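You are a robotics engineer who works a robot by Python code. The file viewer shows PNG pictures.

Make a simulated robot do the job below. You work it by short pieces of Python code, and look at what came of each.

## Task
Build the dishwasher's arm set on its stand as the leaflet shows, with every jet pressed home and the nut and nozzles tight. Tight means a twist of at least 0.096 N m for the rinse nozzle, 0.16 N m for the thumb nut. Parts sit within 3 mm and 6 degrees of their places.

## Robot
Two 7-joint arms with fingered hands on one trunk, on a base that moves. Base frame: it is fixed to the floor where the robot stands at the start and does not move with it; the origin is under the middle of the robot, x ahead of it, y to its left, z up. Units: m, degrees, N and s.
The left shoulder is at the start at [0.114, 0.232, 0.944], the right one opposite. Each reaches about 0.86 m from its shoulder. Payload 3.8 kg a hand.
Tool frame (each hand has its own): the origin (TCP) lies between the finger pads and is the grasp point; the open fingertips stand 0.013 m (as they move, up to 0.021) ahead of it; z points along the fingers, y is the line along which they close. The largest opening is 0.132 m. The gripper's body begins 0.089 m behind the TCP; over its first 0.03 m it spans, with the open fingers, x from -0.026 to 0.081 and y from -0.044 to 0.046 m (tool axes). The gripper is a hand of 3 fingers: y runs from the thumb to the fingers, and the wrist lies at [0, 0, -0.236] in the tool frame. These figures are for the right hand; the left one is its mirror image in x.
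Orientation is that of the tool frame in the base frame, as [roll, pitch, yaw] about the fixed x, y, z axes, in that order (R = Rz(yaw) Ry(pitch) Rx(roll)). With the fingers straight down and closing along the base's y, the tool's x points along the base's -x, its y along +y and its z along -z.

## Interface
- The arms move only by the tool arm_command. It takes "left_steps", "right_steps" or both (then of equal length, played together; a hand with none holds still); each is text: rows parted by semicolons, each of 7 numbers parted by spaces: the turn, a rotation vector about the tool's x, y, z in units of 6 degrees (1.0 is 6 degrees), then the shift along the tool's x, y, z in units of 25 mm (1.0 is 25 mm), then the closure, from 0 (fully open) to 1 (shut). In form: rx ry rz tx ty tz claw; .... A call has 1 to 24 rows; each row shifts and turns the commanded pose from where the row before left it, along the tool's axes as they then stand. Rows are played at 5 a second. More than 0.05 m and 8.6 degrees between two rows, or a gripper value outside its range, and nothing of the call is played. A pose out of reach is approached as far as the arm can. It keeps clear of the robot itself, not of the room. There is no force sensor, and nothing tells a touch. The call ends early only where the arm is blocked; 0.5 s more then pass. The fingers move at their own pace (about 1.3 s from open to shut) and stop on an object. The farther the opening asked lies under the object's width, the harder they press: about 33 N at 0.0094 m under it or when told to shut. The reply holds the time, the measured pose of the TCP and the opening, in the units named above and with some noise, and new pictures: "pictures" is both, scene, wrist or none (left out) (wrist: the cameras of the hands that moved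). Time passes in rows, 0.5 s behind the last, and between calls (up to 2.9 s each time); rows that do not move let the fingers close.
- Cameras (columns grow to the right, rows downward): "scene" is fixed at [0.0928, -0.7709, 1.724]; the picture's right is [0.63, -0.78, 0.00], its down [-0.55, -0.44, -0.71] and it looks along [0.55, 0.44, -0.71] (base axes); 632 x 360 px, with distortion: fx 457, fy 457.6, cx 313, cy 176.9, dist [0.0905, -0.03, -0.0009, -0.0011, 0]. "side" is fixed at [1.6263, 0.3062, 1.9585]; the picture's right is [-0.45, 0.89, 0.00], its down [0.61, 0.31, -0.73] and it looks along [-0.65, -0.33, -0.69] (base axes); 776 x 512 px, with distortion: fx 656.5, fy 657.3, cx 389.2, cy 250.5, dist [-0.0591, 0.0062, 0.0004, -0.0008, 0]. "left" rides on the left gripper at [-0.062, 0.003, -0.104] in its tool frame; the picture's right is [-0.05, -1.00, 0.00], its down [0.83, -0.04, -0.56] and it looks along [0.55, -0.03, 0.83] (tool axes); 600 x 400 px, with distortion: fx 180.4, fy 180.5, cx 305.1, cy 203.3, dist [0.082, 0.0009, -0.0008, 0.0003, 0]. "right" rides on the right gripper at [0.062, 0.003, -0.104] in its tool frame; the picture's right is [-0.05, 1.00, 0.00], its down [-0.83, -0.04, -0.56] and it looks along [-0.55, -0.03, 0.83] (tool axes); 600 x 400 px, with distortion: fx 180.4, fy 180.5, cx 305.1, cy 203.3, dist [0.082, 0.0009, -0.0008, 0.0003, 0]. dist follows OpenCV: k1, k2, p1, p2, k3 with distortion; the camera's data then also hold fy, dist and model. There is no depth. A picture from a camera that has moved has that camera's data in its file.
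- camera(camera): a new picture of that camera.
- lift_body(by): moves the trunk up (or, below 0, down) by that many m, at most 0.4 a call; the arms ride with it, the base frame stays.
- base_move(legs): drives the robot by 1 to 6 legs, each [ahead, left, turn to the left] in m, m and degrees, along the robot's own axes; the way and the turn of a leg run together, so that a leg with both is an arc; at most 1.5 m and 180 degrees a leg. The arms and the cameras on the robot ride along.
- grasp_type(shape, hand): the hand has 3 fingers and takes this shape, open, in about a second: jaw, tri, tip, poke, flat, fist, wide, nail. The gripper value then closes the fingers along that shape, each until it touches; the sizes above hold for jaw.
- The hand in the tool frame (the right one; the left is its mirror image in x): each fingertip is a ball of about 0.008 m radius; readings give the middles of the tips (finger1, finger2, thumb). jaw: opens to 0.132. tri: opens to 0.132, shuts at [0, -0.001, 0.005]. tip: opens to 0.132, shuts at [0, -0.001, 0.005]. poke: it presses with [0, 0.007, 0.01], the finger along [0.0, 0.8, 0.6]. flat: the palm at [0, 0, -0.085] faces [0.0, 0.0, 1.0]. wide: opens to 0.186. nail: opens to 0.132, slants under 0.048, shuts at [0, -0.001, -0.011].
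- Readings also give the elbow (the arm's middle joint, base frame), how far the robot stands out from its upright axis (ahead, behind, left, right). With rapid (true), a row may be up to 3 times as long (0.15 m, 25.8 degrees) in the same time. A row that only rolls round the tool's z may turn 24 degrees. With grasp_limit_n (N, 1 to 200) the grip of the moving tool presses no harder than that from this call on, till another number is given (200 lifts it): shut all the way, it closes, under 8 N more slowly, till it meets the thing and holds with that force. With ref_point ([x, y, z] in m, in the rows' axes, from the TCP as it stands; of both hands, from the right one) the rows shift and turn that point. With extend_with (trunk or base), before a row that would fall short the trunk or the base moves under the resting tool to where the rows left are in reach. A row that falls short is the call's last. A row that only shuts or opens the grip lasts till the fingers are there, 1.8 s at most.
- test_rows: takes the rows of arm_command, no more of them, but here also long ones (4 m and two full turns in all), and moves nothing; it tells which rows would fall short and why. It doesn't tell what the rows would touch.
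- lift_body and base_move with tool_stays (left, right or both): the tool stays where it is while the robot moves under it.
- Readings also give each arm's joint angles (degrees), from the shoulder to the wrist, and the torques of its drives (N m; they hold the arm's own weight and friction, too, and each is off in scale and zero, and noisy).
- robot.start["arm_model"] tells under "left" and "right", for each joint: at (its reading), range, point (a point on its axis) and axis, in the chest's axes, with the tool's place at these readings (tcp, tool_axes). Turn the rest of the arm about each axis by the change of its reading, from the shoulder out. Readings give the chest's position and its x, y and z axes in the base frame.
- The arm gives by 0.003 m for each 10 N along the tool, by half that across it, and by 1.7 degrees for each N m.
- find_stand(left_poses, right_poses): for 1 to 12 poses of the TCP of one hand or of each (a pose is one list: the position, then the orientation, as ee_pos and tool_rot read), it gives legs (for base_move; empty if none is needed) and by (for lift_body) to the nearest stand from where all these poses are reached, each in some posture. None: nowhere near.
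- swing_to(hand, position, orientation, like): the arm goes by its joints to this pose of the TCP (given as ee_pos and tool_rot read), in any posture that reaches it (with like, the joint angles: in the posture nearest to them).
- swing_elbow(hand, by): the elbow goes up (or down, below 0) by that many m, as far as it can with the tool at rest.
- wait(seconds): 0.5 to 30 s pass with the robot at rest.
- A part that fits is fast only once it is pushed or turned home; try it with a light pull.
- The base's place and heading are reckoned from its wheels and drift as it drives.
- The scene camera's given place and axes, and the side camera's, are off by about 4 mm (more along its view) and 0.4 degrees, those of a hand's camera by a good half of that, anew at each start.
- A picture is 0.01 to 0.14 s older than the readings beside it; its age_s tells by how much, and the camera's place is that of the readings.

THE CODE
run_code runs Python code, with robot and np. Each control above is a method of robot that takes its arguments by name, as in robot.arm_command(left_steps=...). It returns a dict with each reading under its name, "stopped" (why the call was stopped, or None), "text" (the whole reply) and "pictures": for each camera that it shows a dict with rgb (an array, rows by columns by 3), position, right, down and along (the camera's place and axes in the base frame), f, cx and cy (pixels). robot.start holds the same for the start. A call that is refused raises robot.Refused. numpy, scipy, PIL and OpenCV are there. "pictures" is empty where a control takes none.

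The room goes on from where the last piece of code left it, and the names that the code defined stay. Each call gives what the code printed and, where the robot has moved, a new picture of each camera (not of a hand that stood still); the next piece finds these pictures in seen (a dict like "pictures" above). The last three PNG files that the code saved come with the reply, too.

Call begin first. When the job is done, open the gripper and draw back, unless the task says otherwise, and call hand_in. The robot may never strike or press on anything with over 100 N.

Request:
begin()

```text
The code runs in /workdir/runs/start0.
time_s: 0.0
left_ee_pos: [0.5157, -0.0018, 1.0014]
left_tool_rot: [-180.0, 0.1, 179.9]
left_opening: 0.132
left_shape: jaw
left_fingertips: [[-0.012, 0.0737, 0.0042], [0.0124, 0.0734, 0.0044], [0.0001, -0.0753, 0.0042]]
left_joint angles: [152.8, 38.5, -68.0, 66.8, -68.9, 115.2, -20.7]
left_joint torques: [16.51, 3.2, 5.65, -2.16, -0.12, 0.07, -0.18]
left_elbow: [0.399, 0.2354, 1.1021]
right_ee_pos: [0.2933, -0.2281, 1.0801]
right_tool_rot: [-180.0, 0.0, 179.9]
right_opening: 0.1318
right_shape: jaw
right_fingertips: [[0.012, 0.0749, 0.0052], [-0.013, 0.0739, 0.0051], [-0.0004, -0.075, 0.004]]
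right_joint angles: [50.9, 146.7, 33.7, 99.9, -22.8, 111.2, 139.1]
right_joint torques: [3.58, 4.65, 2.64, -4.63, -0.02, 0.05, 0.08]
right_elbow: [0.1097, -0.4213, 1.1846]
trunk travel left (down, up): [-0.225, 0.257]
robot x, y, heading: [-0.0032, 0.0003, 0.2]
stands out: [0.604, 0.301, 0.309, 0.502]
chest position: [0.0694, 0.0001, 0.9316]
chest axes: [[0.8015, 0.0, -0.598], [0.0, 1.0, 0.0], [0.598, 0.0, 0.8015]]
at 0 s; pictures: scene, right, left, side
```

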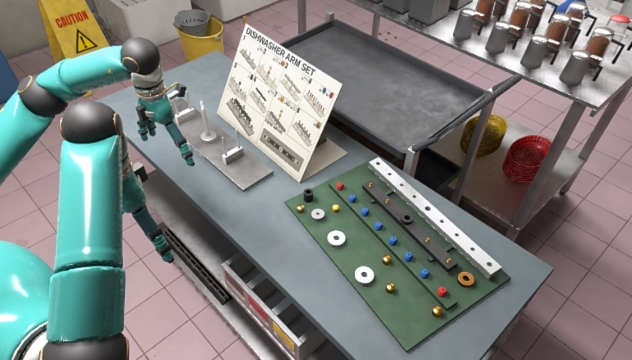

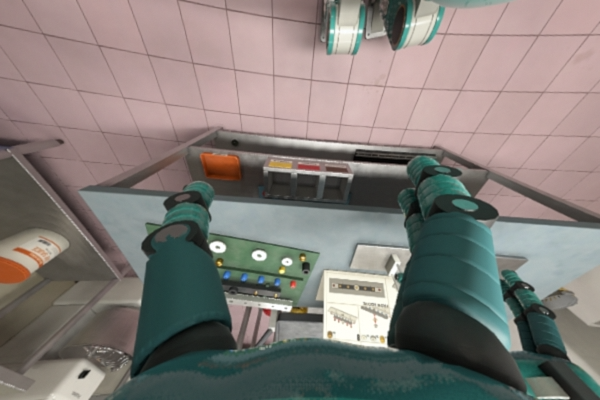

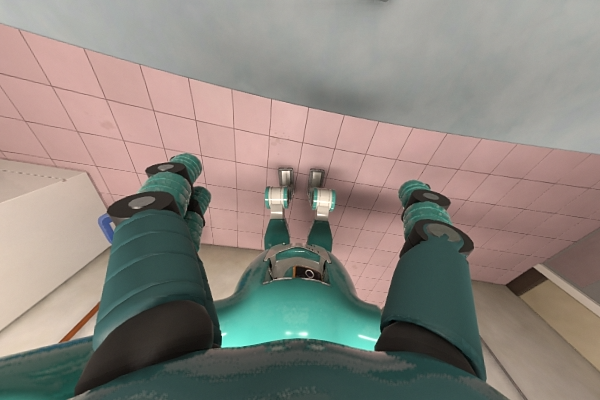

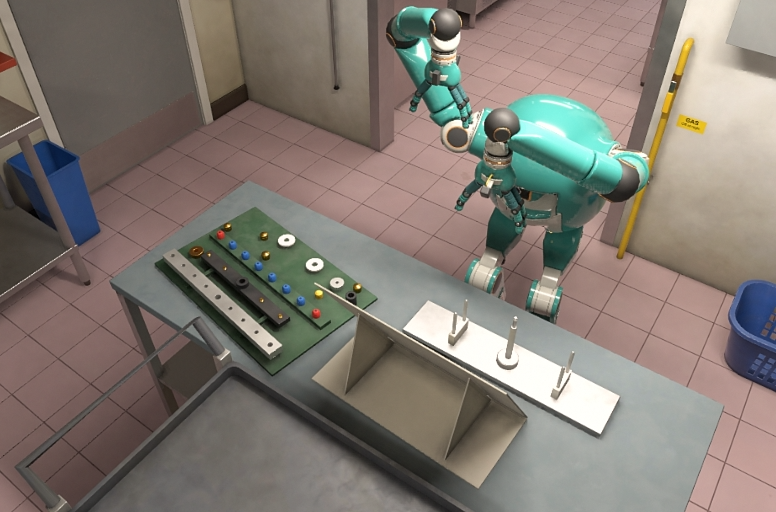

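```python
import numpy as np, cv2, json
from PIL import Image
S=robot.start
print(S.keys())
for k,v in S.items():
    if k not in('pictures','text'): print(k,v)
for k,p in S['pictures'].items():
    print(k,{a:b for a,b in p.items() if a!='rgb'})
def crop(p,box,sc,name):
    im=Image.fromarray(p['rgb'] if isinstance(p,dict) else p).crop(box)
    im=im.resize((int(im.width*sc),int(im.height*sc)),Image.LANCZOS); im.save(name)
crop(S['pictures']['scene'],(200,10,360,190),6,'a.png')
crop(S['pictures']['scene'],(270,140,530,360),5,'b.png')
crop(S['pictures']['side'],(140,190,400,390),5,'c.png')
```

```text
dict_keys(['stopped', 'text', 'time_s', 'left_ee_pos', 'left_tool_rot', 'left_opening', 'left_shape', 'left_fingertips', 'left_joint angles', 'left_joint torques', 'left_elbow', 'right_ee_pos', 'right_tool_rot', 'right_opening', 'right_shape', 'right_fingertips', 'right_joint angles', 'right_joint torques', 'right_elbow', 'trunk travel left (down, up)', 'robot x, y, heading', 'stands out', 'chest position', 'chest axes', 'pictures', 'arm_model'])
stopped None
time_s 0.0
left_ee_pos [0.5157, -0.0018, 1.0014]
left_tool_rot [-180.0, 0.1, 179.9]
left_opening 0.132
left_shape jaw
left_fingertips [[-0.012, 0.0737, 0.0042], [0.0124, 0.0734, 0.0044], [0.0001, -0.0753, 0.0042]]
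left_joint angles [152.8, 38.5, -68.0, 66.8, -68.9, 115.2, -20.7]
left_joint torques [16.51, 3.2, 5.65, -2.16, -0.12, 0.07, -0.18]
left_elbow [0.399, 0.2354, 1.1021]
right_ee_pos [0.2933, -0.2281, 1.0801]
right_tool_rot [-180.0, 0.0, 179.9]
right_opening 0.1318
right_shape jaw
right_fingertips [[0.012, 0.0749, 0.0052], [-0.013, 0.0739, 0.0051], [-0.0004, -0.075, 0.004]]
right_joint angles [50.9, 146.7, 33.7, 99.9, -22.8, 111.2, 139.1]
right_joint torques [3.58, 4.65, 2.64, -4.63, -0.02, 0.05, 0.08]
right_elbow [0.1097, -0.4213, 1.1846]
trunk travel left (down, up) [-0.225, 0.257]
robot x, y, heading [-0.0032, 0.0003, 0.2]
stands out [0.604, 0.301, 0.309, 0.502]
chest position [0.0694, 0.0001, 0.9316]
chest axes [[0.8015, 0.0, -0.598], [0.0, 1.0, 0.0], [0.598, 0.0, 0.8015]]
arm_model {'left': {'at': [152.81, 38.48, -67.99, 66.84, -68.92, 115.16, -20.68], 'range': [[-66.0, 170.0], [-23.0, 147.0], [-147.0, 147.0], [2.0, 144.0], [-164.0, 164.0], [-115.0, 115.0], [-172.0, 172.0]], 'point': [[0.02, 0.1739, 0.0], [0.0293, 0.2315, 0.0368], [0.0705, 0.2414, 0.1238], [0.1613, 0.2359, 0.3324], [0.1752, 0.1692, 0.4053], [0.1756, -0.0021, 0.513], [0.2085, -0.0021, 0.4689]], 'axis': [[0.0, -0.9553, -0.2955], [-0.8895, -0.135, 0.4365], [-0.4257, -0.102, -0.8991], [0.8869, -0.2442, -0.3923], [-0.0024, 0.8466, -0.5323], [0.7501, 0.3536, 0.5589], [-0.5976, 0.0002, 0.8018]], 'slides': [False, False, False, False, False, False, False], 'tcp': [0.3169, -0.0021, 0.3235], 'tool_axes': [[-0.8018, -0.0005, -0.5976], [-0.0003, 1.0, -0.0005], [0.5976, -0.0002, -0.8018]]}, 'right': {'at': [50.92, 146.68, 33.74, 99.85, -22.84, 111.16, 139.12], 'range': [[-66.0, 170.0], [-23.0, 147.0], [-147.0, 147.0], [2.0, 144.0], [-164.0, 164.0], [-115.0, 115.0], [-172.0, 172.0]], 'point': [[0.02, -0.1739, 0.0], [0.0358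, -0.2407, 0.0072], [-0.0119, -0.3005, 0.0663], [-0.1177, -0.4222, 0.227], [-0.1051, -0.37, 0.311], [-0.0498, -0.2274, 0.4435], [-0.0169, -0.2274, 0.3994]], 'axis': [[0.0, -0.9553, 0.2955], [-0.6304, -0.2294, -0.7416], [-0.4937, -0.6189, 0.611], [-0.8483, 0.4973, -0.1817], [0.2731, 0.7049, 0.6546], [-0.6057, 0.6546, -0.4523], [0.5984, 0.0001, -0.8012]], 'slides': [False, False, False, False, False, False, False], 'tcp': [0.0916, -0.2274, 0.2541], 'tool_axes': [[-0.8012, 0.0002, -0.5984], [0.0001, 1.0, 0.0002], [0.5984, 0.0001, -0.8012]]}}
scene {'position': array([ 0.0928, -0.7709,  1.724 ]), 'right': array([ 0.6252, -0.7805,  0.    ]), 'down': array([-0.5533, -0.4433, -0.7052]), 'along': array([ 0.5504,  0.4409, -0.709 ]), 'f': 457.0, 'cx': 313.0, 'cy': 176.9, 'fy': 457.6, 'dist': array([ 0.0905, -0.03  , -0.0009, -0.0011,  0.    ]), 'model': 'radial', 'age_s': 0.05}
right {'position': array([ 0.2305, -0.2232,  1.1841]), 'right': array([ 5.290e-02,  9.986e-01, -8.000e-04]), 'down': array([ 0.8304, -0.0436,  0.5554]), 'along': array([ 0.5546, -0.03  , -0.8316]), 'f': 180.4, 'cx': 305.1, 'cy': 203.3, 'fy': 180.5, 'dist': array([ 0.082 ,  0.0009, -0.0008,  0.0003,  0.    ]), 'model': 'radial', 'age_s': 0.048}
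left {'position': array([5.7890e-01, 8.0000e-04, 1.1055e+00]), 'right': array([ 5.290e-02, -9.986e-01, -3.000e-04]), 'down': array([-0.8294, -0.0442,  0.5569]), 'along': array([-0.5561, -0.0293, -0.8306]), 'f': 180.4, 'cx': 305.1, 'cy': 203.3, 'fy': 180.5, 'dist': array([ 0.082 ,  0.0009, -0.0008,  0.0003,  0.    ]), 'model': 'radial', 'age_s': 0.047}
side {'position': array([1.6263, 0.3062, 1.9585]), 'right': array([-0.4538,  0.8911,  0.    ]), 'down': array([ 0.6115,  0.3114, -0.7274]), 'along': array([-0.6482, -0.3301, -0.6862]), 'f': 656.5, 'cx': 389.2, 'cy': 250.5, 'fy': 657.3, 'dist': array([-0.0591,  0.0062,  0.0004, -0.0008,  0.    ]), 'model': 'radial', 'age_s': 0.098}
at 0 s; pictures: a.png, b.png, c.png
```

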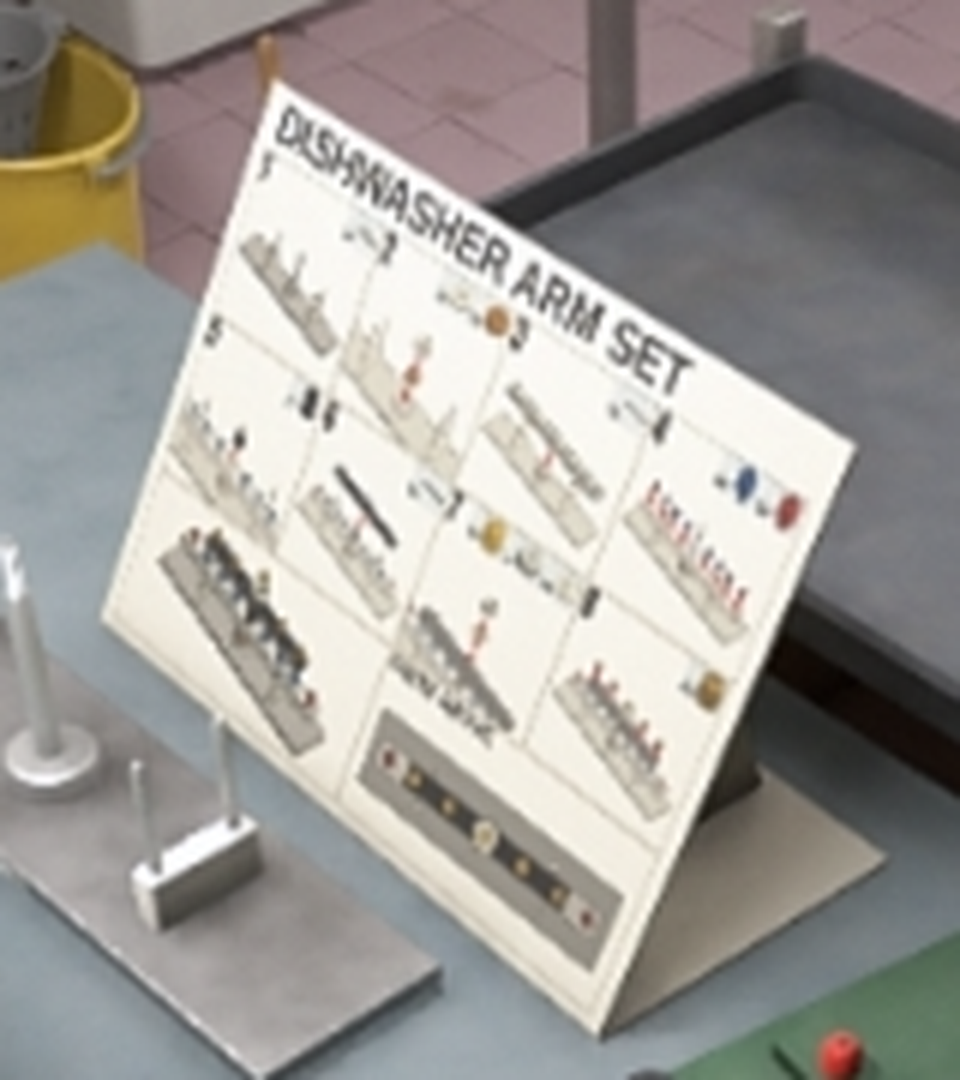

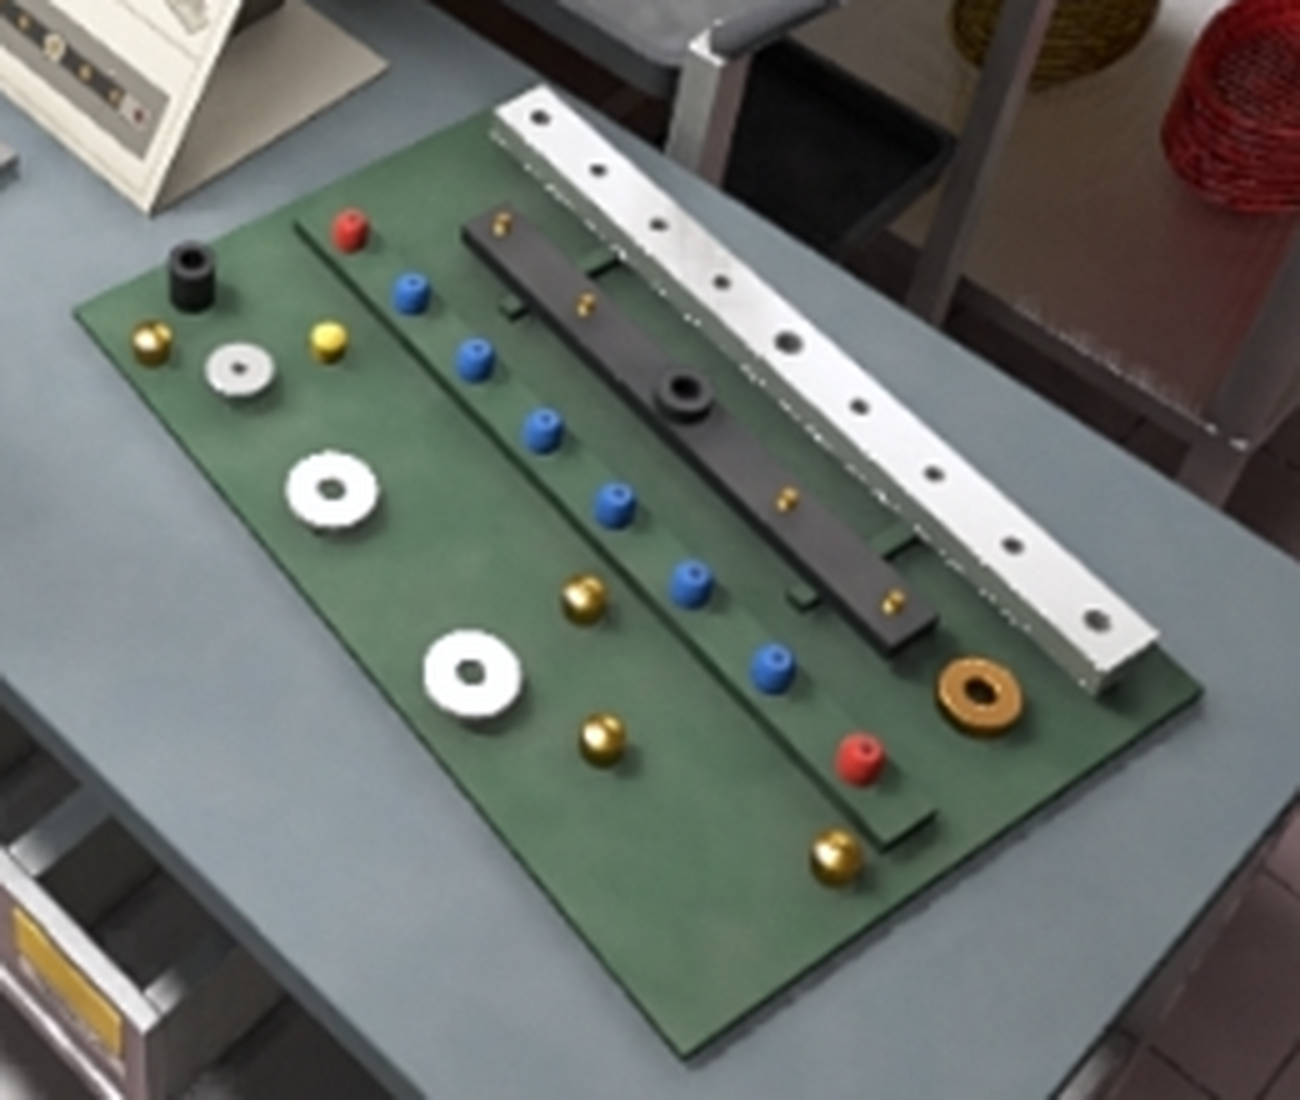

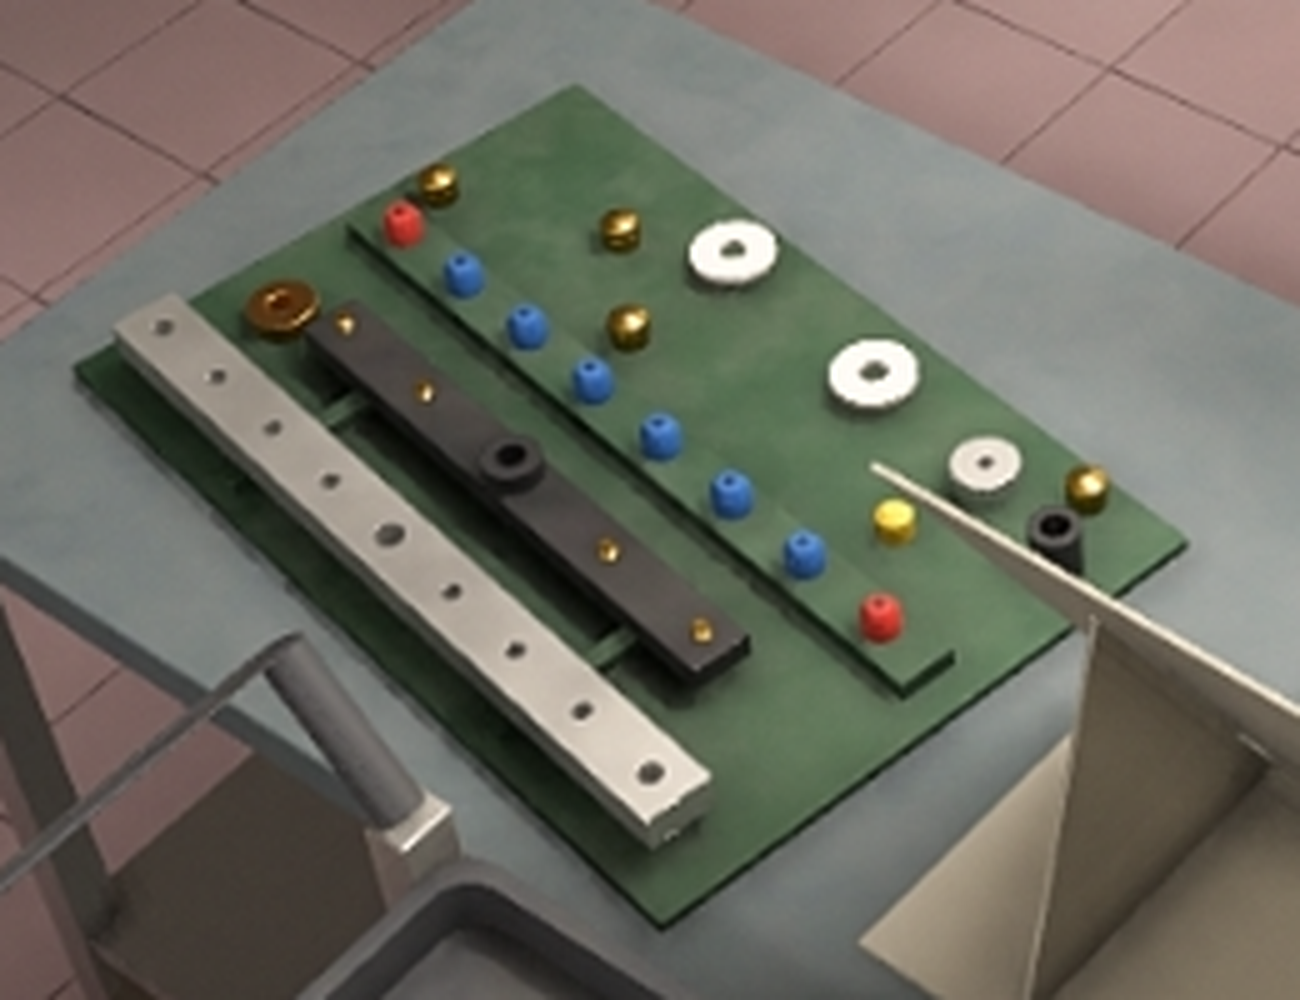

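```python
lib = r'''
import numpy as np, cv2
from PIL import Image, ImageDraw
from scipy.spatial.transform import Rotation as Rot
def K_of(p): return np.array([[p['f'],0,p['cx']],[0,p.get('fy',p['f']),p['cy']],[0,0,1.]])
def Rc(p):
    M=np.array([p['right'],p['down'],p['along']],float)
    U,_,Vt=np.linalg.svd(M); return U@Vt
def ray(p,uv):
    n=cv2.undistortPointsIter(np.array(uv,float).reshape(-1,1,2),K_of(p),np.array(p['dist'],float),None,None,(3,100,1e-10)).reshape(-1,2)
    d=np.c_[n,np.ones(len(n))]@Rc(p); d/=np.linalg.norm(d,axis=1)[:,None]
    return d[0] if np.ndim(uv)==1 else d
def proj(p,X):
    X2=np.atleast_2d(np.array(X,float)); c=(X2-p['position'])@Rc(p).T
    x=c[:,0]/c[:,2]; y=c[:,1]/c[:,2]; r2=x*x+y*y; k1,k2,p1,p2,k3=p['dist']
    g=1+k1*r2+k2*r2**2+k3*r2**3
    xd=x*g+2*p1*x*y+p2*(r2+2*x*x); yd=y*g+p1*(r2+2*y*y)+2*p2*x*y
    uv=np.c_[xd*p['f']+p['cx'],yd*p.get('fy',p['f'])+p['cy']]
    return uv[0] if np.ndim(X)==1 else uv
def onz(p,uv,z):
    d=ray(p,uv); o=np.array(p['position'])
    if d.ndim==1: return o+d*(z-o[2])/d[2]
    return o+d*((z-o[2])/d[:,2])[:,None]
def tri(*obs):
    A=np.zeros((3,3)); b=np.zeros(3)
    for p,uv in obs:
        d=ray(p,uv); M=np.eye(3)-np.outer(d,d); A+=M; b+=M@p['position']
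    X=np.linalg.solve(A,b)
    return X,[round(float(np.linalg.norm(proj(p,X)-uv)),2) for p,uv in obs]
def crop(p,box,sc,name=None,marks=None,grid=0):
    a=p['rgb'] if isinstance(p,dict) else p
    box=[int(round(b)) for b in box]
    im=Image.fromarray(a).crop(box)
    im=im.resize((int(im.width*sc),int(im.height*sc)),Image.BICUBIC)
    d=ImageDraw.Draw(im)
    if grid:
        for u in range((box[0]//grid+1)*grid,box[2],grid):
            x=(u+.5-box[0])*sc; d.line([x,0,x,8],fill=(255,255,0)); d.text((x+2,8),str(u),fill=(255,255,0))
        for v in range((box[1]//grid+1)*grid,box[3],grid):
            y=(v+.5-box[1])*sc; d.line([0,y,8,y],fill=(255,255,0)); d.text((10,y-4),str(v),fill=(255,255,0))
    if marks is not None:
        for uv in marks:
            x=(uv[0]+.5-box[0])*sc; y=(uv[1]+.5-box[1])*sc
            d.ellipse([x-1.5,y-1.5,x+1.5,y+1.5],fill=(255,0,255))
    if name: im.save(name)
    return im
def RR(rpy): return Rot.from_euler('xyz',rpy,degrees=True).as_matrix()
def rpy(R): return Rot.from_matrix(R).as_euler('xyz',degrees=True)
np.set_printoptions(precision=4,suppress=True,linewidth=160)
'''
open('lib.py','w').write(lib); exec(lib)
sc=S['pictures']['scene']; sd=S['pictures']['side']
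def B(x,y): return (270+x/5-.5,140+y/5-.5)
def C(x,y): return (140+x/5-.5,190+y/5-.5)
pts={'matNL':(B(75,312),C(1187,542)),'matNR':(B(686,1055),C(576,85)),'matFR':(B(1202,688),C(74,370)),
'washH0':(B(540,118),C(651,772)),'washC':(B(789,342),C(389,534)),'washH8':(B(1097,620),C(164,327)),
'rinseC':(B(684,388),C(512,456)),'bronze':(B(980,690),C(283,303)),'w1':(B(331,488),C(874,371)),'w2':(B(471,671),C(733,249)),
'nut':(B(239,368),C(985,462)),'spacer':(B(191,259),C(1055,524)),'yellow':(B(329,335),C(894,514)),
'redL':(B(352,217),C(880,602)),'redR':(B(865,748),C(400,209)),'n1':(B(152,342),C(1087,488)),'n2':(B(584,599),C(629,327)),'n3':(B(603,739),C(620,230)),'n4':(B(836,856),C(438,185)),
'leafTR':((342,84),(315,283)),'spindle':((201.5,101),(515,318)),'standNR':((243,190),(429,301)),'standFR':((273,171),(403,329)),'tableFR':((553,268),(111,281))}
for k,(a,b) in pts.items(): print(k,*tri((sc,a),(sd,b)))
crop(sd,(380,280,640,450),5,'a.png',grid=20)
crop(sc,(140,70,300,200),7,'b.png',grid=20)
```

```text
matNL [ 0.6896 -0.1994  0.8002] [1.5, 1.69]
matNR [ 0.5412 -0.662   0.7994] [1.49, 1.09]
matFR [ 0.8434 -0.7575  0.7989] [1.52, 1.32]
washH0 [ 0.9434 -0.3285  0.834 ] [1.46, 1.9]
washC [ 0.8827 -0.5184  0.8333] [1.47, 1.59]
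washH8 [ 0.8214 -0.7077  0.832 ] [1.43, 1.26]
rinseC [ 0.8185 -0.494   0.8381] [1.47, 1.54]
bronze [ 0.7667 -0.6813  0.814 ] [1.41, 1.23]
w1 [ 0.6716 -0.3845  0.8157] [1.62, 1.61]
w2 [ 0.628  -0.4971  0.8154] [1.68, 1.5]
nut [ 0.7023 -0.3023  0.818 ] [1.61, 1.73]
spacer [ 0.7349 -0.2441  0.8343] [1.66, 1.9]
yellow [ 0.7506 -0.3243  0.8166] [1.54, 1.71]
redL [ 0.8138 -0.2918  0.834 ] [1.44, 1.71]
redR [ 0.6952 -0.6575  0.8311] [1.62, 1.35]
n1 [ 0.6909 -0.2528  0.813 ] [1.53, 1.68]
n2 [ 0.6975 -0.515   0.8108] [1.55, 1.45]
n3 [ 0.6387 -0.5617  0.8106] [1.59, 1.37]
n4 [ 0.6534 -0.6694  0.8102] [1.55, 1.24]
leafTR [ 0.9187 -0.2086  1.0589] [1.27, 1.72]
spindle [0.7327 0.1408 0.9508] [1.34, 1.78]
standNR [ 0.6472 -0.0837  0.8053] [0.99, 1.13]
standFR [ 0.7532 -0.0995  0.8071] [1.2, 1.5]
tableFR [ 0.9361 -0.8228  0.7903] [0.48, 0.42]
at 0 s; pictures: a.png, b.png
```

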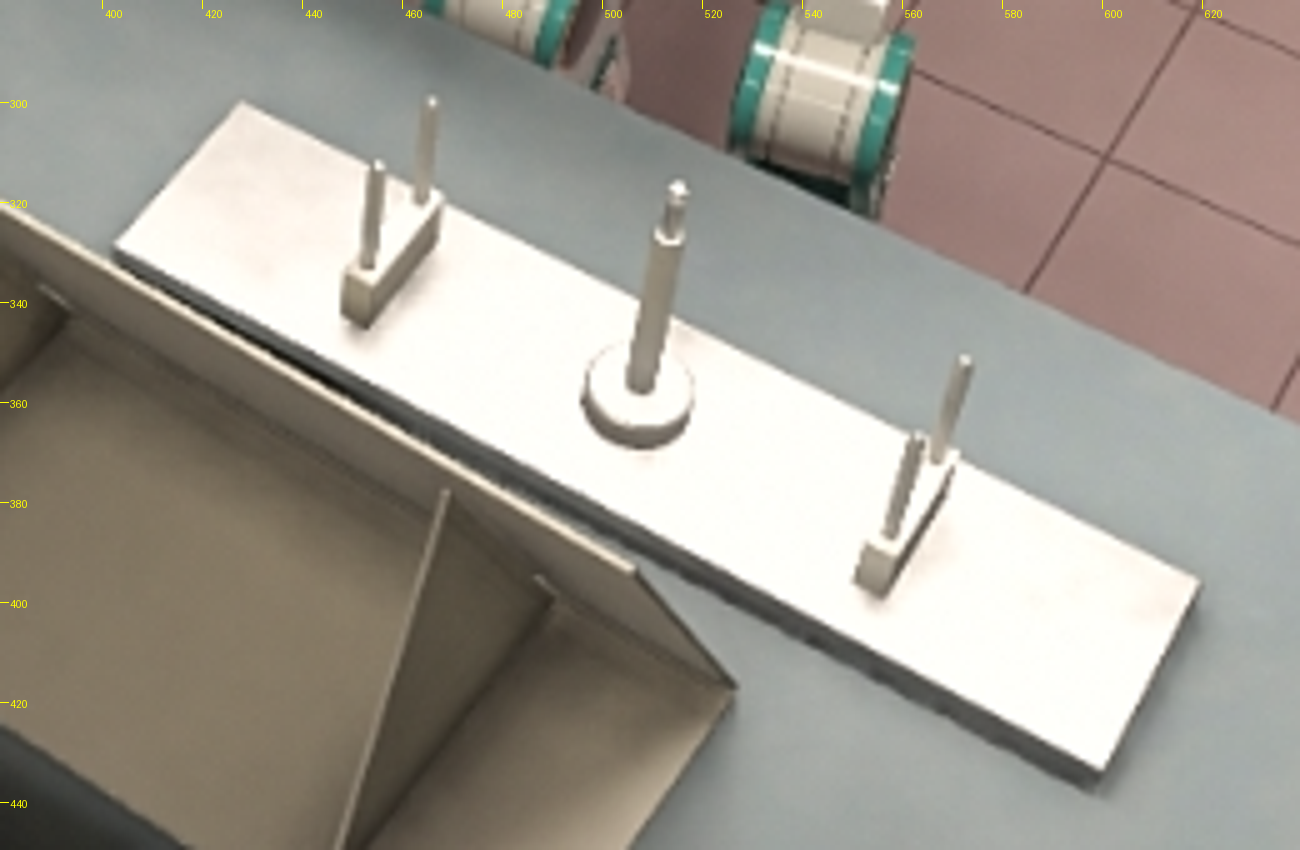

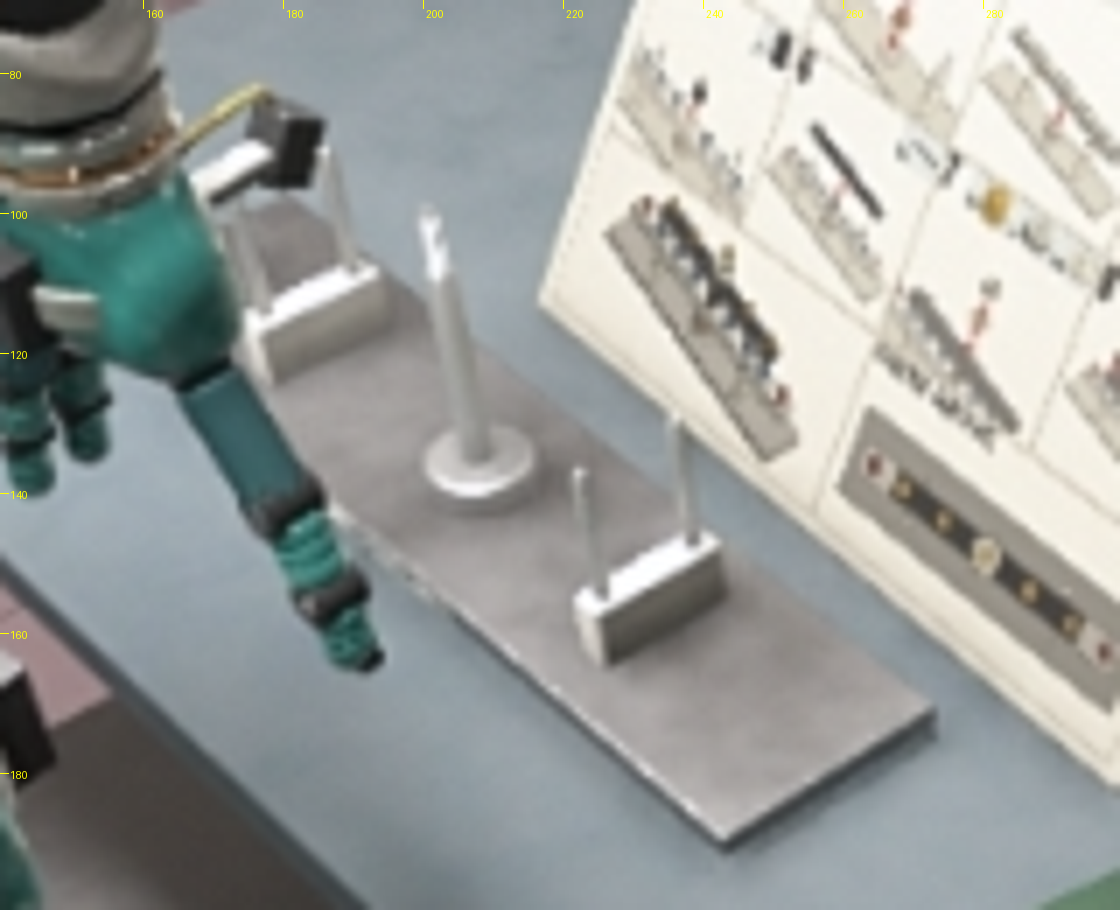

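```python
import time
for uv in [(248,181),(723,404),(500,294)]: print('edge',onz(sd,uv,0.793))
print('leaf BR',onz(sc,(299.5,182.5),0.797),'BL',onz(sc,(216.5,113),0.797), 'TL',tri((sc,(245.5,23)),(sd,(506,393))))
for uv in [(428,300),(402.5,328.5),(619,396),(600,433)]: print('stand',onz(sd,uv,0.806))
d=[-180,0,180]
P=[[0.73,0.14,0.97]+d,[0.76,0.33,0.86]+d,[0.70,-0.05,0.86]+d,[0.883,-0.518,0.83]+d,[0.65,-0.67,0.81]+d,[0.695,-0.66,0.83]+d,[0.69,-0.25,0.81]+d]
print(robot.find_stand(right_poses=P))
print(robot.find_stand(right_poses=P[:1]+P[2:]))
```

```text
edge [ 0.4491 -0.7566  0.793 ]
edge [0.6253 0.5859 0.793 ]
edge [0.5402 0.0544 0.793 ]
leaf BR [ 0.7712 -0.1786  0.797 ] BL [0.8451 0.2394 0.797 ] TL (array([0.9896, 0.2007, 1.0624]), [1.8, 3.23])
stand [ 0.6481 -0.0887  0.806 ]
stand [ 0.754  -0.1041  0.806 ]
stand [0.7139 0.3808 0.806 ]
stand [0.8186 0.3667 0.806 ]
{'stopped': None, 'text': 'legs: [[0.225, -0.075, 0.0], [0.0, 0.0, 60.0]]\nby: 0.2', 'legs': [[0.225, -0.075, 0.0], [0.0, 0.0, 60.0]], 'by': 0.2, 'pictures': {}}
{'stopped': None, 'text': 'legs: [[0.225, -0.075, 0.0], [0.0, 0.0, 30.0]]\nby: 0.1', 'legs': [[0.225, -0.075, 0.0], [0.0, 0.0, 30.0]], 'by': 0.1, 'pictures': {}}
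at 0 s; pictures: scene, side
```

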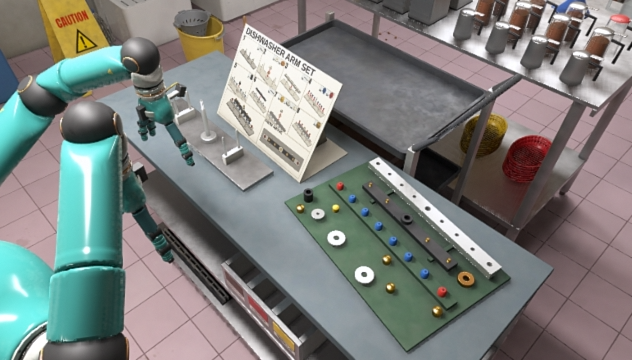

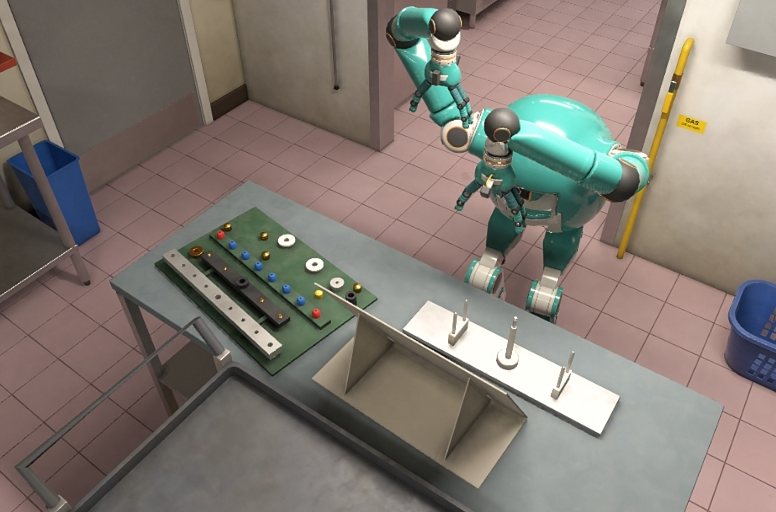

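```python
r=robot.lift_body(by=0.15)
print(r['text'])
```

```text
time_s: 2.4
left_ee_pos: [0.5164, -0.0036, 1.1505]
left_tool_rot: [-179.9, 0.0, 179.9]
left_opening: 0.132
left_shape: jaw
left_fingertips: [[-0.012, 0.0737, 0.0042], [0.0124, 0.0734, 0.0044], [0.0001, -0.0753, 0.0042]]
left_joint angles: [144.0, 34.0, -68.5, 57.1, -70.7, 115.2, -28.3]
left_joint torques: [16.95, 3.88, 4.89, -2.48, -0.14, 0.13, -0.14]
left_elbow: [0.3661, 0.2149, 1.2508]
right_ee_pos: [0.2944, -0.2269, 1.2305]
right_tool_rot: [-180.0, -0.1, 179.9]
right_opening: 0.1318
right_shape: jaw
right_fingertips: [[0.012, 0.0749, 0.0052], [-0.013, 0.0739, 0.0051], [-0.0004, -0.075, 0.004]]
right_joint angles: [33.6, 146.9, 37.5, 95.1, -24.8, 110.5, 135.3]
right_joint torques: [5.21, 4.71, 3.12, -4.92, 0.02, 0.12, 0.09]
right_elbow: [0.0971, -0.4086, 1.3362]
trunk travel left (down, up): [-0.375, 0.107]
robot x, y, heading: [-0.0031, 0.0003, 0.2]
stands out: [0.604, 0.28, 0.301, 0.49]
chest position: [0.0422, 0.0009, 1.0729]
chest axes: [[0.8916, 0.0, -0.4527], [0.0, 1.0, 0.0], [0.4527, 0.0, 0.8916]]
at 2 s; pictures: scene, right, left, side
```

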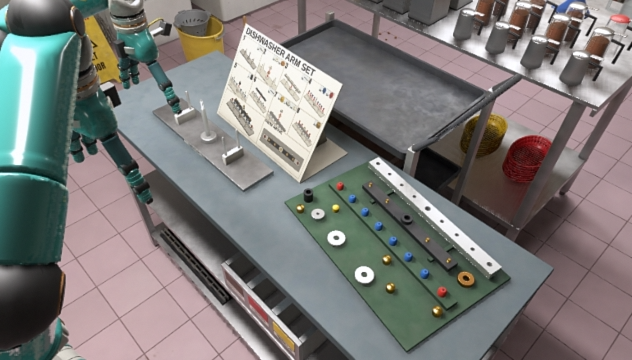

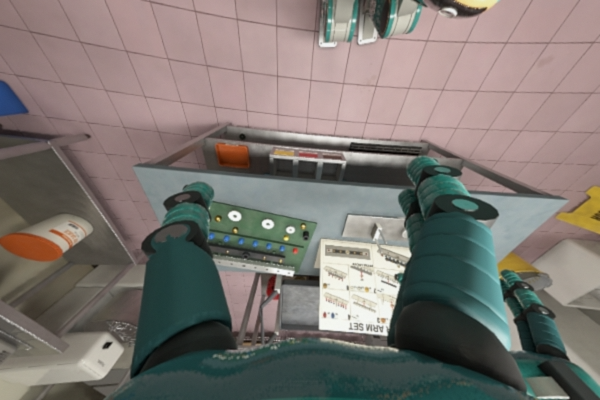

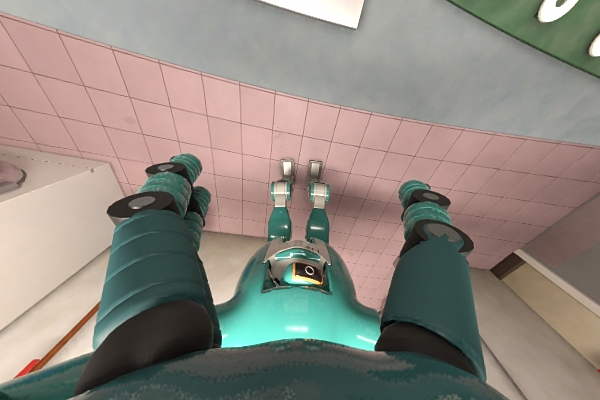

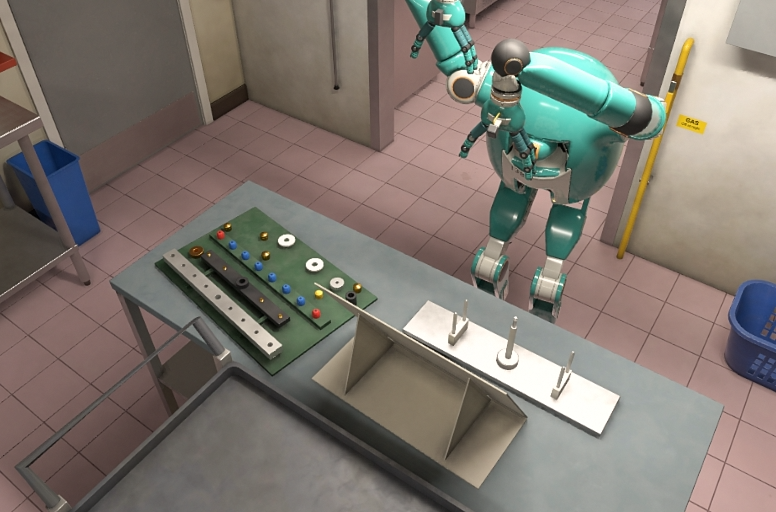

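```python
lib2=r'''
AM=robot.start['arm_model']
def fkc(h,q,jac=False):
    m=AM[h]; R=np.eye(3); t=np.zeros(3); ax=[];pt=[]
    for i in range(7):
        a=np.array(m['axis'][i]);a=a/np.linalg.norm(a); p=np.array(m['point'][i])
        ax.append(R@a); pt.append(R@p+t)
        Ri=Rot.from_rotvec(a*np.radians(q[i]-m['at'][i])).as_matrix()
        t=R@(p-Ri@p)+t; R=R@Ri
    P=R@np.array(m['tcp'])+t; T=R@np.array(m['tool_axes']).T
    if jac:
        J=np.array([np.r_[np.cross(a,P-p),a] for a,p in zip(ax,pt)]).T
        return P,T,J,pt
    return P,T
def chest(r): return np.array(r['chest position']),np.array(r['chest axes']).T
def fk(h,q,ch):
    P,T=fkc(h,q); return ch[0]+ch[1]@P, ch[1]@T
def ik(h,pos,R,ch,q0,it=80,center=0.0):
    P0=ch[1].T@(np.array(pos)-ch[0]); T0=ch[1].T@R
    rg=np.array(AM[h]['range']); q=np.array(q0,float); mid=rg.mean(1); hw=(rg[:,1]-rg[:,0])/2
    for k in range(it):
        P,T,J,pt=fkc(h,q,True)
        e=np.r_[P0-P,0.3*Rot.from_matrix(T0@T.T).as_rotvec()]; J=J.copy(); J[3:]*=0.3
        if np.linalg.norm(e)<2e-4 and (center==0 or k>40): break
        Ji=J.T@np.linalg.inv(J@J.T+1e-4*np.eye(6))
        dq=Ji@e
        if center and k<it-15: dq+=(np.eye(7)-Ji@J)@(-center*((q-mid)/hw)**5)
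        n=np.abs(dq).max()
        if n>0.3: dq*=0.3/n
        q=np.clip(q+np.degrees(dq),rg[:,0],rg[:,1])
    P,T,J,pt=fkc(h,q,True)
    e=np.r_[P0-P,0.3*Rot.from_matrix(T0@T.T).as_rotvec()]
    return q,np.linalg.norm(e),np.min(np.minimum(q-rg[:,0],rg[:,1]-q)),ch[0]+ch[1]@pt[3]
def down(yaw): return RR([180,0,180+yaw])
'''
open('lib2.py','w').write(lib2); exec(lib2)
ch=chest(r)
for h in('left','right'):
    p,R=fk(h,r[h+'_joint angles'],ch); print(p,rpy(R))
    P,T,J,pt=fkc(h,r[h+'_joint angles'],True); print(np.array(pt)); print([np.linalg.norm(pt[i+1]-pt[i]) for i in range(6)])
rng=np.random.default_rng(0)
def sols(h,pos,R,ch,n=12):
    rg=np.array(AM[h]['range']); out=[]
    for i in range(n):
        q,e,m,el=ik(h,pos,R,ch,rng.uniform(rg[:,0],rg[:,1]),center=0.3)
        if e<1e-3 and not any(np.abs(q-o[0]).max()<15 for o in out): out.append((q,m,el))
    return sorted(out,key=lambda o:-o[1])
def chb(ch,x,y,hd):
    Rz=RR([0,0,hd]); return np.array([x,y,0])+Rz@ch[0],Rz@ch[1]
c2=chb(ch,0.3,-0.1,0)
for P_ in P:
    print(P_[:3])
    for s in sols('right',P_[:3],down(0),c2): print('   ',s[0].round(),round(s[1]),s[2])
```

```text
[ 0.5173 -0.0012  1.1502] [-179.9025   -0.0709  179.9777]
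[[ 0.02    0.1739  0.    ]
 [ 0.032   0.232   0.0352]
 [ 0.0864  0.2366  0.1151]
 [ 0.2093  0.2184  0.3058]
 [ 0.2436  0.1594  0.3786]
 [ 0.2818 -0.0017  0.4949]
 [ 0.3067 -0.0018  0.4458]]
[np.float64(0.06898180919633816), np.float64(0.09677008835378831), np.float64(0.22757163707281264), np.float64(0.09978231306198514), np.float64(0.20234411283751255), np.float64(0.055020178116760056)]
[ 0.295  -0.2265  1.2295] [-179.9672   -0.1798  179.9566]
[[ 0.02   -0.1739  0.    ]
 [ 0.0313 -0.2419  0.0033]
 [-0.0029 -0.2977  0.0744]
 [-0.0709 -0.4099  0.2605]
 [-0.0391 -0.3619  0.3419]
 [ 0.0482 -0.2273  0.4652]
 [ 0.073  -0.2273  0.416 ]]
[np.float64(0.06901970733058783), np.float64(0.09666509194119663), np.float64(0.22765987788804598), np.float64(0.09969754259759865), np.float64(0.20235883968831206), np.float64(0.05502017811675998)]
Traceback (most recent call last):
  File "code5", line 53, in <module>
    print(P_[:3])
          ~~^^^^
IndexError: invalid index to scalar variable.
at 2 s; pictures: none, as the robot has not moved
```

```python
PP=[[0.73,0.14,0.97],[0.76,0.33,0.86],[0.70,-0.05,0.86],[0.883,-0.518,0.83],[0.65,-0.67,0.81],[0.695,-0.66,0.83],[0.69,-0.25,0.81]]
for st in [(0.27,-0.1,0),(0.27,-0.05,10),(0.27,-0.1,20)]:
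  c2=chb(ch,*st); print('STAND',st)
  for P_ in PP:
    print(P_[:3])
    for s in sols('right',P_[:3],down(0),c2,8)[:3]: print('   ',s[0].round(),round(s[1]),s[2])
```

```text
STAND (0.27, -0.1, 0)
[0.73, 0.14, 0.97]
    [143.  -5. -85.  32. -65.  94. 157.] 15 [ 0.5894 -0.1217  1.1722]
[0.76, 0.33, 0.86]
[0.7, -0.05, 0.86]
    [122.  34. -82. 100.  97. -83.   2.] 32 [ 0.6793 -0.3468  1.127 ]
    [ 155.   27. -123.  100.  -48.   49.  165.] 7 [ 0.6167 -0.275   1.2747]
[0.883, -0.518, 0.83]
    [100.  73. -74.  65. -84.  85. 104.] 30 [ 0.5881 -0.5625  1.0889]
    [118.  14. 107.  65.  90.  88.  37.] 27 [ 0.6808 -0.2979  1.0754]
[0.65, -0.67, 0.81]
    [117.  27. 113.  99.  90.  82. -12.] 33 [ 0.68   -0.3751  1.086 ]
    [ 90. 117. -89. 100. 107. -64. -89.] 30 [ 0.3783 -0.6443  1.1686]
    [115.  27. 111. 100. -88. -85. 168.] 4 [ 0.6802 -0.3736  1.0733]
[0.695, -0.66, 0.83]
    [ 88. 111. -80.  93. 107. -71. -88.] 36 [ 0.4103 -0.6439  1.1566]
    [119.  26. 111.  93.  87.  84.  -3.] 31 [ 0.6811 -0.3626  1.0944]
    [ 16.  96.   8.  90. -86.  86.  96.] 29 [ 0.3964 -0.659   1.083 ]
[0.69, -0.25, 0.81]
    [105.  68. -79. 124.  89. -81. -10.] 20 [ 0.6124 -0.5348  1.0945]
    [120.  68. -98. 124.  93. -70. -10.] 20 [ 0.6142 -0.5207  1.1485]
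    [107.  68. -81. 124. -91.  79. 170.] 2 [ 0.6127 -0.5336  1.1018]
STAND (0.27, -0.05, 10)
[0.73, 0.14, 0.97]
    [134.  24. -78.  72. 107. -94.  -3.] 21 [ 0.6877 -0.1548  1.1792]
    [ 151.   24. -107.   72.  -48.   76.  168.] 4 [ 0.6455 -0.1423  1.2568]
[0.76, 0.33, 0.86]
[0.7, -0.05, 0.86]
[0.883, -0.518, 0.83]
    [ 82.  91. -61.  68. -81.  83.  98.] 32 [ 0.5856 -0.529   1.0962]
    [-53. 134.  46.  56. 131. -69. -93.] 13 [ 0.6005 -0.4793  1.1567]
    [-46. 138.  30.  56. -37.  65.  82.] 9 [ 0.608  -0.4636  1.1712]
[0.65, -0.67, 0.81]
    [-32.  80.  52.  88. -89.  85.  83.] 30 [ 0.36   -0.6022  1.0725]
    [-29.  78.  51.  88.  89. -87. -97.] 28 [ 0.3592 -0.6021  1.0618]
    [124.  56. 121.  90.  75.  68. -13.] 26 [ 0.6868 -0.3926  1.1519]
[0.695, -0.66, 0.83]
    [-28.  88.  48.  83. -85.  85.  84.] 30 [ 0.4032 -0.5992  1.0902]
    [-24.  86.  47.  83.  92. -88. -96.] 27 [ 0.4022 -0.6     1.0778]
    [110.  46. 110.  86. -91. -87. 172.] 0 [ 0.7072 -0.3615  1.0823]
[0.69, -0.25, 0.81]
    [ 86.  91. -64. 134.  89. -79. -14.] 10 [ 0.5891 -0.5258  1.103 ]
    [100.  93. -81. 135.  89. -74. -14.] 9 [ 0.5912 -0.5202  1.128 ]
STAND (0.27, -0.1, 20)
[0.73, 0.14, 0.97]
    [131.  29. -76.  73. 104. -95.   3.] 20 [ 0.7158 -0.1567  1.1709]
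[0.76, 0.33, 0.86]
[0.7, -0.05, 0.86]
    [ 115.   61.  -79.  121.  -84.   84. -165.] 7 [ 0.7492 -0.3433  1.1267]
[0.883, -0.518, 0.83]
    [ 27. 102. -10.  80. 102. -81. -74.] 34 [ 0.5919 -0.5717  1.1095]
    [-24. 117.  22.  77. 120. -67. -80.] 30 [ 0.6034 -0.5417  1.1703]
    [-15. 121.   8.  77. -52.  63.  97.] 26 [ 0.6096 -0.5284  1.1871]
[0.65, -0.67, 0.81]
    [142.  70. 117. 100.  64.  52. -16.] 28 [ 0.6919 -0.4289  1.2182]
    [-39.  61.  63. 101.  85. -91. -92.] 24 [ 0.3539 -0.628   1.0444]
    [  72.  140. -104.  102.  -49.   45.   68.] 7 [ 0.4502 -0.566   1.2429]
[0.695, -0.66, 0.83]
    [-39.  70.  62.  96. -91.  90.  90.] 25 [ 0.3973 -0.6325  1.0667]
    [104.  51. 110.  98.  93.  91. -16.] 24 [ 0.7479 -0.3657  1.0619]
    [  92.  139. -105.   98.  116.  -60. -100.] 8 [ 0.4391 -0.5879  1.2031]
[0.69, -0.25, 0.81]
    [140. -22. 129. 141.  96.  77.  21.] 1 [0.5582 0.0088 1.1176]
    [-15. 131.  26. 135. -81.  52. 172.] 0 [ 0.6278 -0.48    1.227 ]
at 2 s; pictures: none, as the robot has not moved
```

```python
lib3=r'''
ST={'r':None}; CMD={}; GR={'left':0.0,'right':0.0}; LOG=[]
def upd(r,sync=()):
    if r.get('right_ee_pos') is not None: ST['r']=r
    for h in sync: CMD[h]=meas(h)
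    return r
def meas(h):
    r=ST['r']; return np.array(r[h+'_ee_pos']),RR(r[h+'_tool_rot'])
def rows_to(p0,R0,p1,R1,g,step,astep,n=None):
    rv=Rot.from_matrix(R0.T@R1).as_rotvec()
    if n is None: n=max(1,int(np.ceil(max(np.linalg.norm(p1-p0)/step,np.degrees(np.linalg.norm(rv))/astep)-1e-6)))
    out=[]; R=R0.copy(); dR=Rot.from_rotvec(rv/n).as_matrix()
    for i in range(n):
        t=R.T@((p1-p0)/n); out.append(np.r_[np.degrees(rv/n)/6,t/0.025,g]); R=R@dR
    return out
def txt(rows): return '; '.join(' '.join('%.5f'%v for v in r) for r in rows)
def stat(h):
    r=ST['r']; p,R=meas(h); s=f"{h} t={r['time_s']} p={p} rpy={np.round(r[h+'_tool_rot'],1)} open={r[h+'_opening']} q={r[h+'_joint angles']}"
    if h in CMD: s+=f" err_mm={np.round((p-CMD[h][0])*1000,1)} errdeg={np.round(np.degrees(Rot.from_matrix(R@CMD[h][1].T).as_rotvec()),1)}"
    return s
class Stop(Exception): pass
def play(h,rows,pictures='none',strict=True,**kw):
    for i in range(0,len(rows),24):
        r=robot.arm_command(**{h+'_steps':txt(rows[i:i+24])},pictures=pictures if i+24>=len(rows) else 'none',**kw); upd(r)
        LOG.append(r['text'])
        if r['stopped']:
            print('STOPPED',r['stopped']); CMD[h]=meas(h)
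            if strict: print(stat(h)); raise Stop(r['stopped'])
            return r
    return r
def path(h,way,g=None,step=0.03,astep=7,hold=0,say=True,test=False,**kw):
    p,R=CMD[h]; rows=[]
    g=GR[h] if g is None else g
    for w in way:
        p1=np.array(w[0],float) if w[0] is not None else p; R1=w[1] if len(w)>1 and w[1] is not None else R
        rows+=rows_to(p,R,p1,R1,g,w[2] if len(w)>2 else step,astep); p,R=p1,R1
    rows+=[np.r_[np.zeros(6),g]]*hold
    if test:
        print(robot.test_rows(**{h+'_steps':txt(rows[:24])})['text']); return
    GR[h]=g; CMD[h]=(p,R)
    r=play(h,rows,**kw)
    if say: print(stat(h))
    return r
def mv(h,p=None,R=None,**kw): return path(h,[(p,R)],**kw)
def rel(h,d,**kw): return mv(h,CMD[h][0]+np.array(d),**kw)
def test(h,p,R=None):
    p0,R0=CMD[h]; R=R0 if R is None else R
    print(robot.test_rows(**{h+'_steps':txt(rows_to(p0,R0,np.array(p,float),R,GR[h],0.1,20))})['text'])
def grip(h,g,**kw): return path(h,[(None,None)],g=g,**kw)
def cam(n):
    r=robot.camera(camera=n); upd(r); return r['pictures'][n]
'''
open('lib3.py','w').write(lib3); exec(lib3)
upd(r,('left','right'))
test('left',[0.3,0.42,1.12],down(60))
test('right',[0.40,-0.25,1.15],down(0))
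```

```text
left hand would fall short: row 5 (row 5: joint 1, 6 at its end (1 is at the shoulder); short by 0.098 m and 12.0 degrees; another posture of the arm reaches the last pose; with extend_with the robot looks for a place from which the rows are in reach)
left fingertips at the last pose, as now bent (base frame): [[0.241, 0.468, 1.117], [0.229, 0.448, 1.117], [0.364, 0.384, 1.117]]
every row is in reach
right fingertips at the last pose, as now bent (base frame): [[0.388, -0.176, 1.145], [0.412, -0.176, 1.145], [0.4, -0.325, 1.146]]
at 2 s; pictures: scene, side
```

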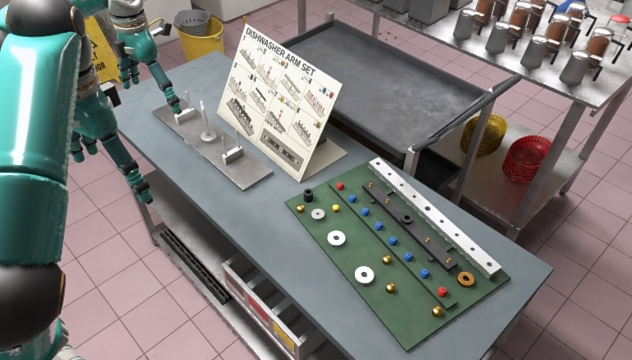

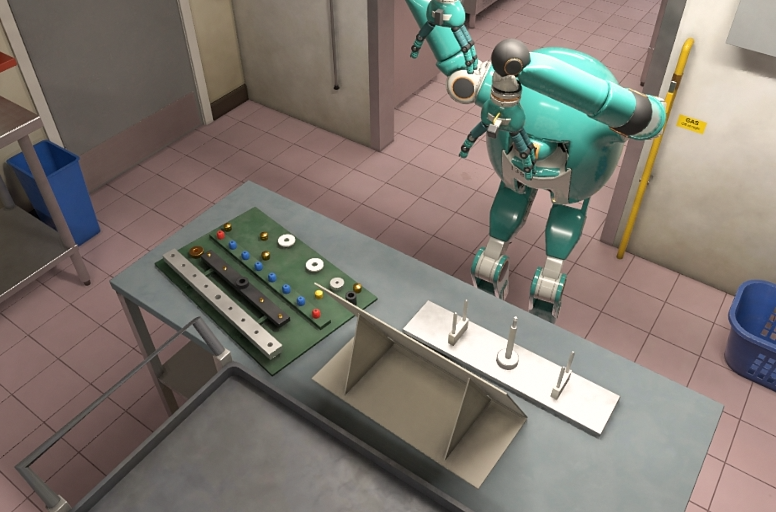

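```python
for p_,y in [([0.40,0.45,1.05],0),([0.40,0.45,1.05],60),([0.35,0.5,1.0],60),([0.42,0.40,1.05],30)]:
    print(p_,y,ik('left',p_,down(y),ch,r['left_joint angles'],center=.3)); test('left',p_,down(y))
for s in sols('right',[0.42,-0.25,1.05],down(0),ch,20): print('   ',s[0].round(),round(s[1]),s[2])
```

```text
[0.4, 0.45, 1.05] 0 (array([102.7116, 111.3026, -51.1928, 103.1273, -67.31  , 109.0089, -65.5972]), np.float64(0.000123745147477421), np.float64(5.9911095639203324), array([0.1358, 0.5399, 1.1784]))
every row is in reach
left fingertips at the last pose, as now bent (base frame): [[0.411, 0.525, 1.047], [0.387, 0.525, 1.047], [0.399, 0.376, 1.048]]
[0.4, 0.45, 1.05] 60 (array([104.5129, 111.2795, -52.9811, 103.194 , -67.4139, 109.0394,  -5.5775]), np.float64(0.00012111467495701356), np.float64(5.960625371611897), array([0.1359, 0.54  , 1.1783]))
every row is in reach
left fingertips at the last pose, as now bent (base frame): [[0.341, 0.499, 1.047], [0.329, 0.478, 1.047], [0.464, 0.414, 1.048]]
[0.35, 0.5, 1.0] 60 (array([ 82.2293, 129.8137, -51.5617, 109.3061, -60.8793,  89.848 , -20.8384]), np.float64(3.709960916611593e-05), np.float64(17.186328849779102), array([0.052 , 0.5219, 1.2227]))
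every row is in reach
left fingertips at the last pose, as now bent (base frame): [[0.29, 0.549, 0.997], [0.278, 0.528, 0.997], [0.414, 0.464, 0.998]]
[0.42, 0.4, 1.05] 30 (array([120.5781, 104.3588, -66.7728, 105.5599, -67.3164, 108.7646, -26.3036]), np.float64(0.00010120462794768781), np.float64(6.235430882989718), array([0.1734, 0.5316, 1.1797]))
every row is in reach
left fingertips at the last pose, as now bent (base frame): [[0.392, 0.471, 1.047], [0.371, 0.459, 1.047], [0.457, 0.337, 1.047]]
    [139.  88. -82. 114. -61. 101. 148.] 14 [ 0.2459 -0.4829  1.2166]
    [-14. 134.  65. 105. 126. -93. -41.] 13 [ 0.2085 -0.4588  1.2522]
    [-13. 134.  65. 105. -54.  93. 139.] 13 [ 0.2082 -0.4585  1.2528]
    [ 133.   88.  -74.  114.  118. -103.  -30.] 12 [ 0.2529 -0.4842  1.2047]
    [  3. 139.  44. 106. -46.  86. 133.] 8 [ 0.1883 -0.4392  1.2864]
    [ 158.  -18.  105.  114. -118. -101. -155.] 5 [0.2733 0.0012 1.2173]
    [153. -19.  99. 114.  64. 105.  23.] 4 [0.2843 0.0014 1.1985]
at 2 s; pictures: scene, side
```

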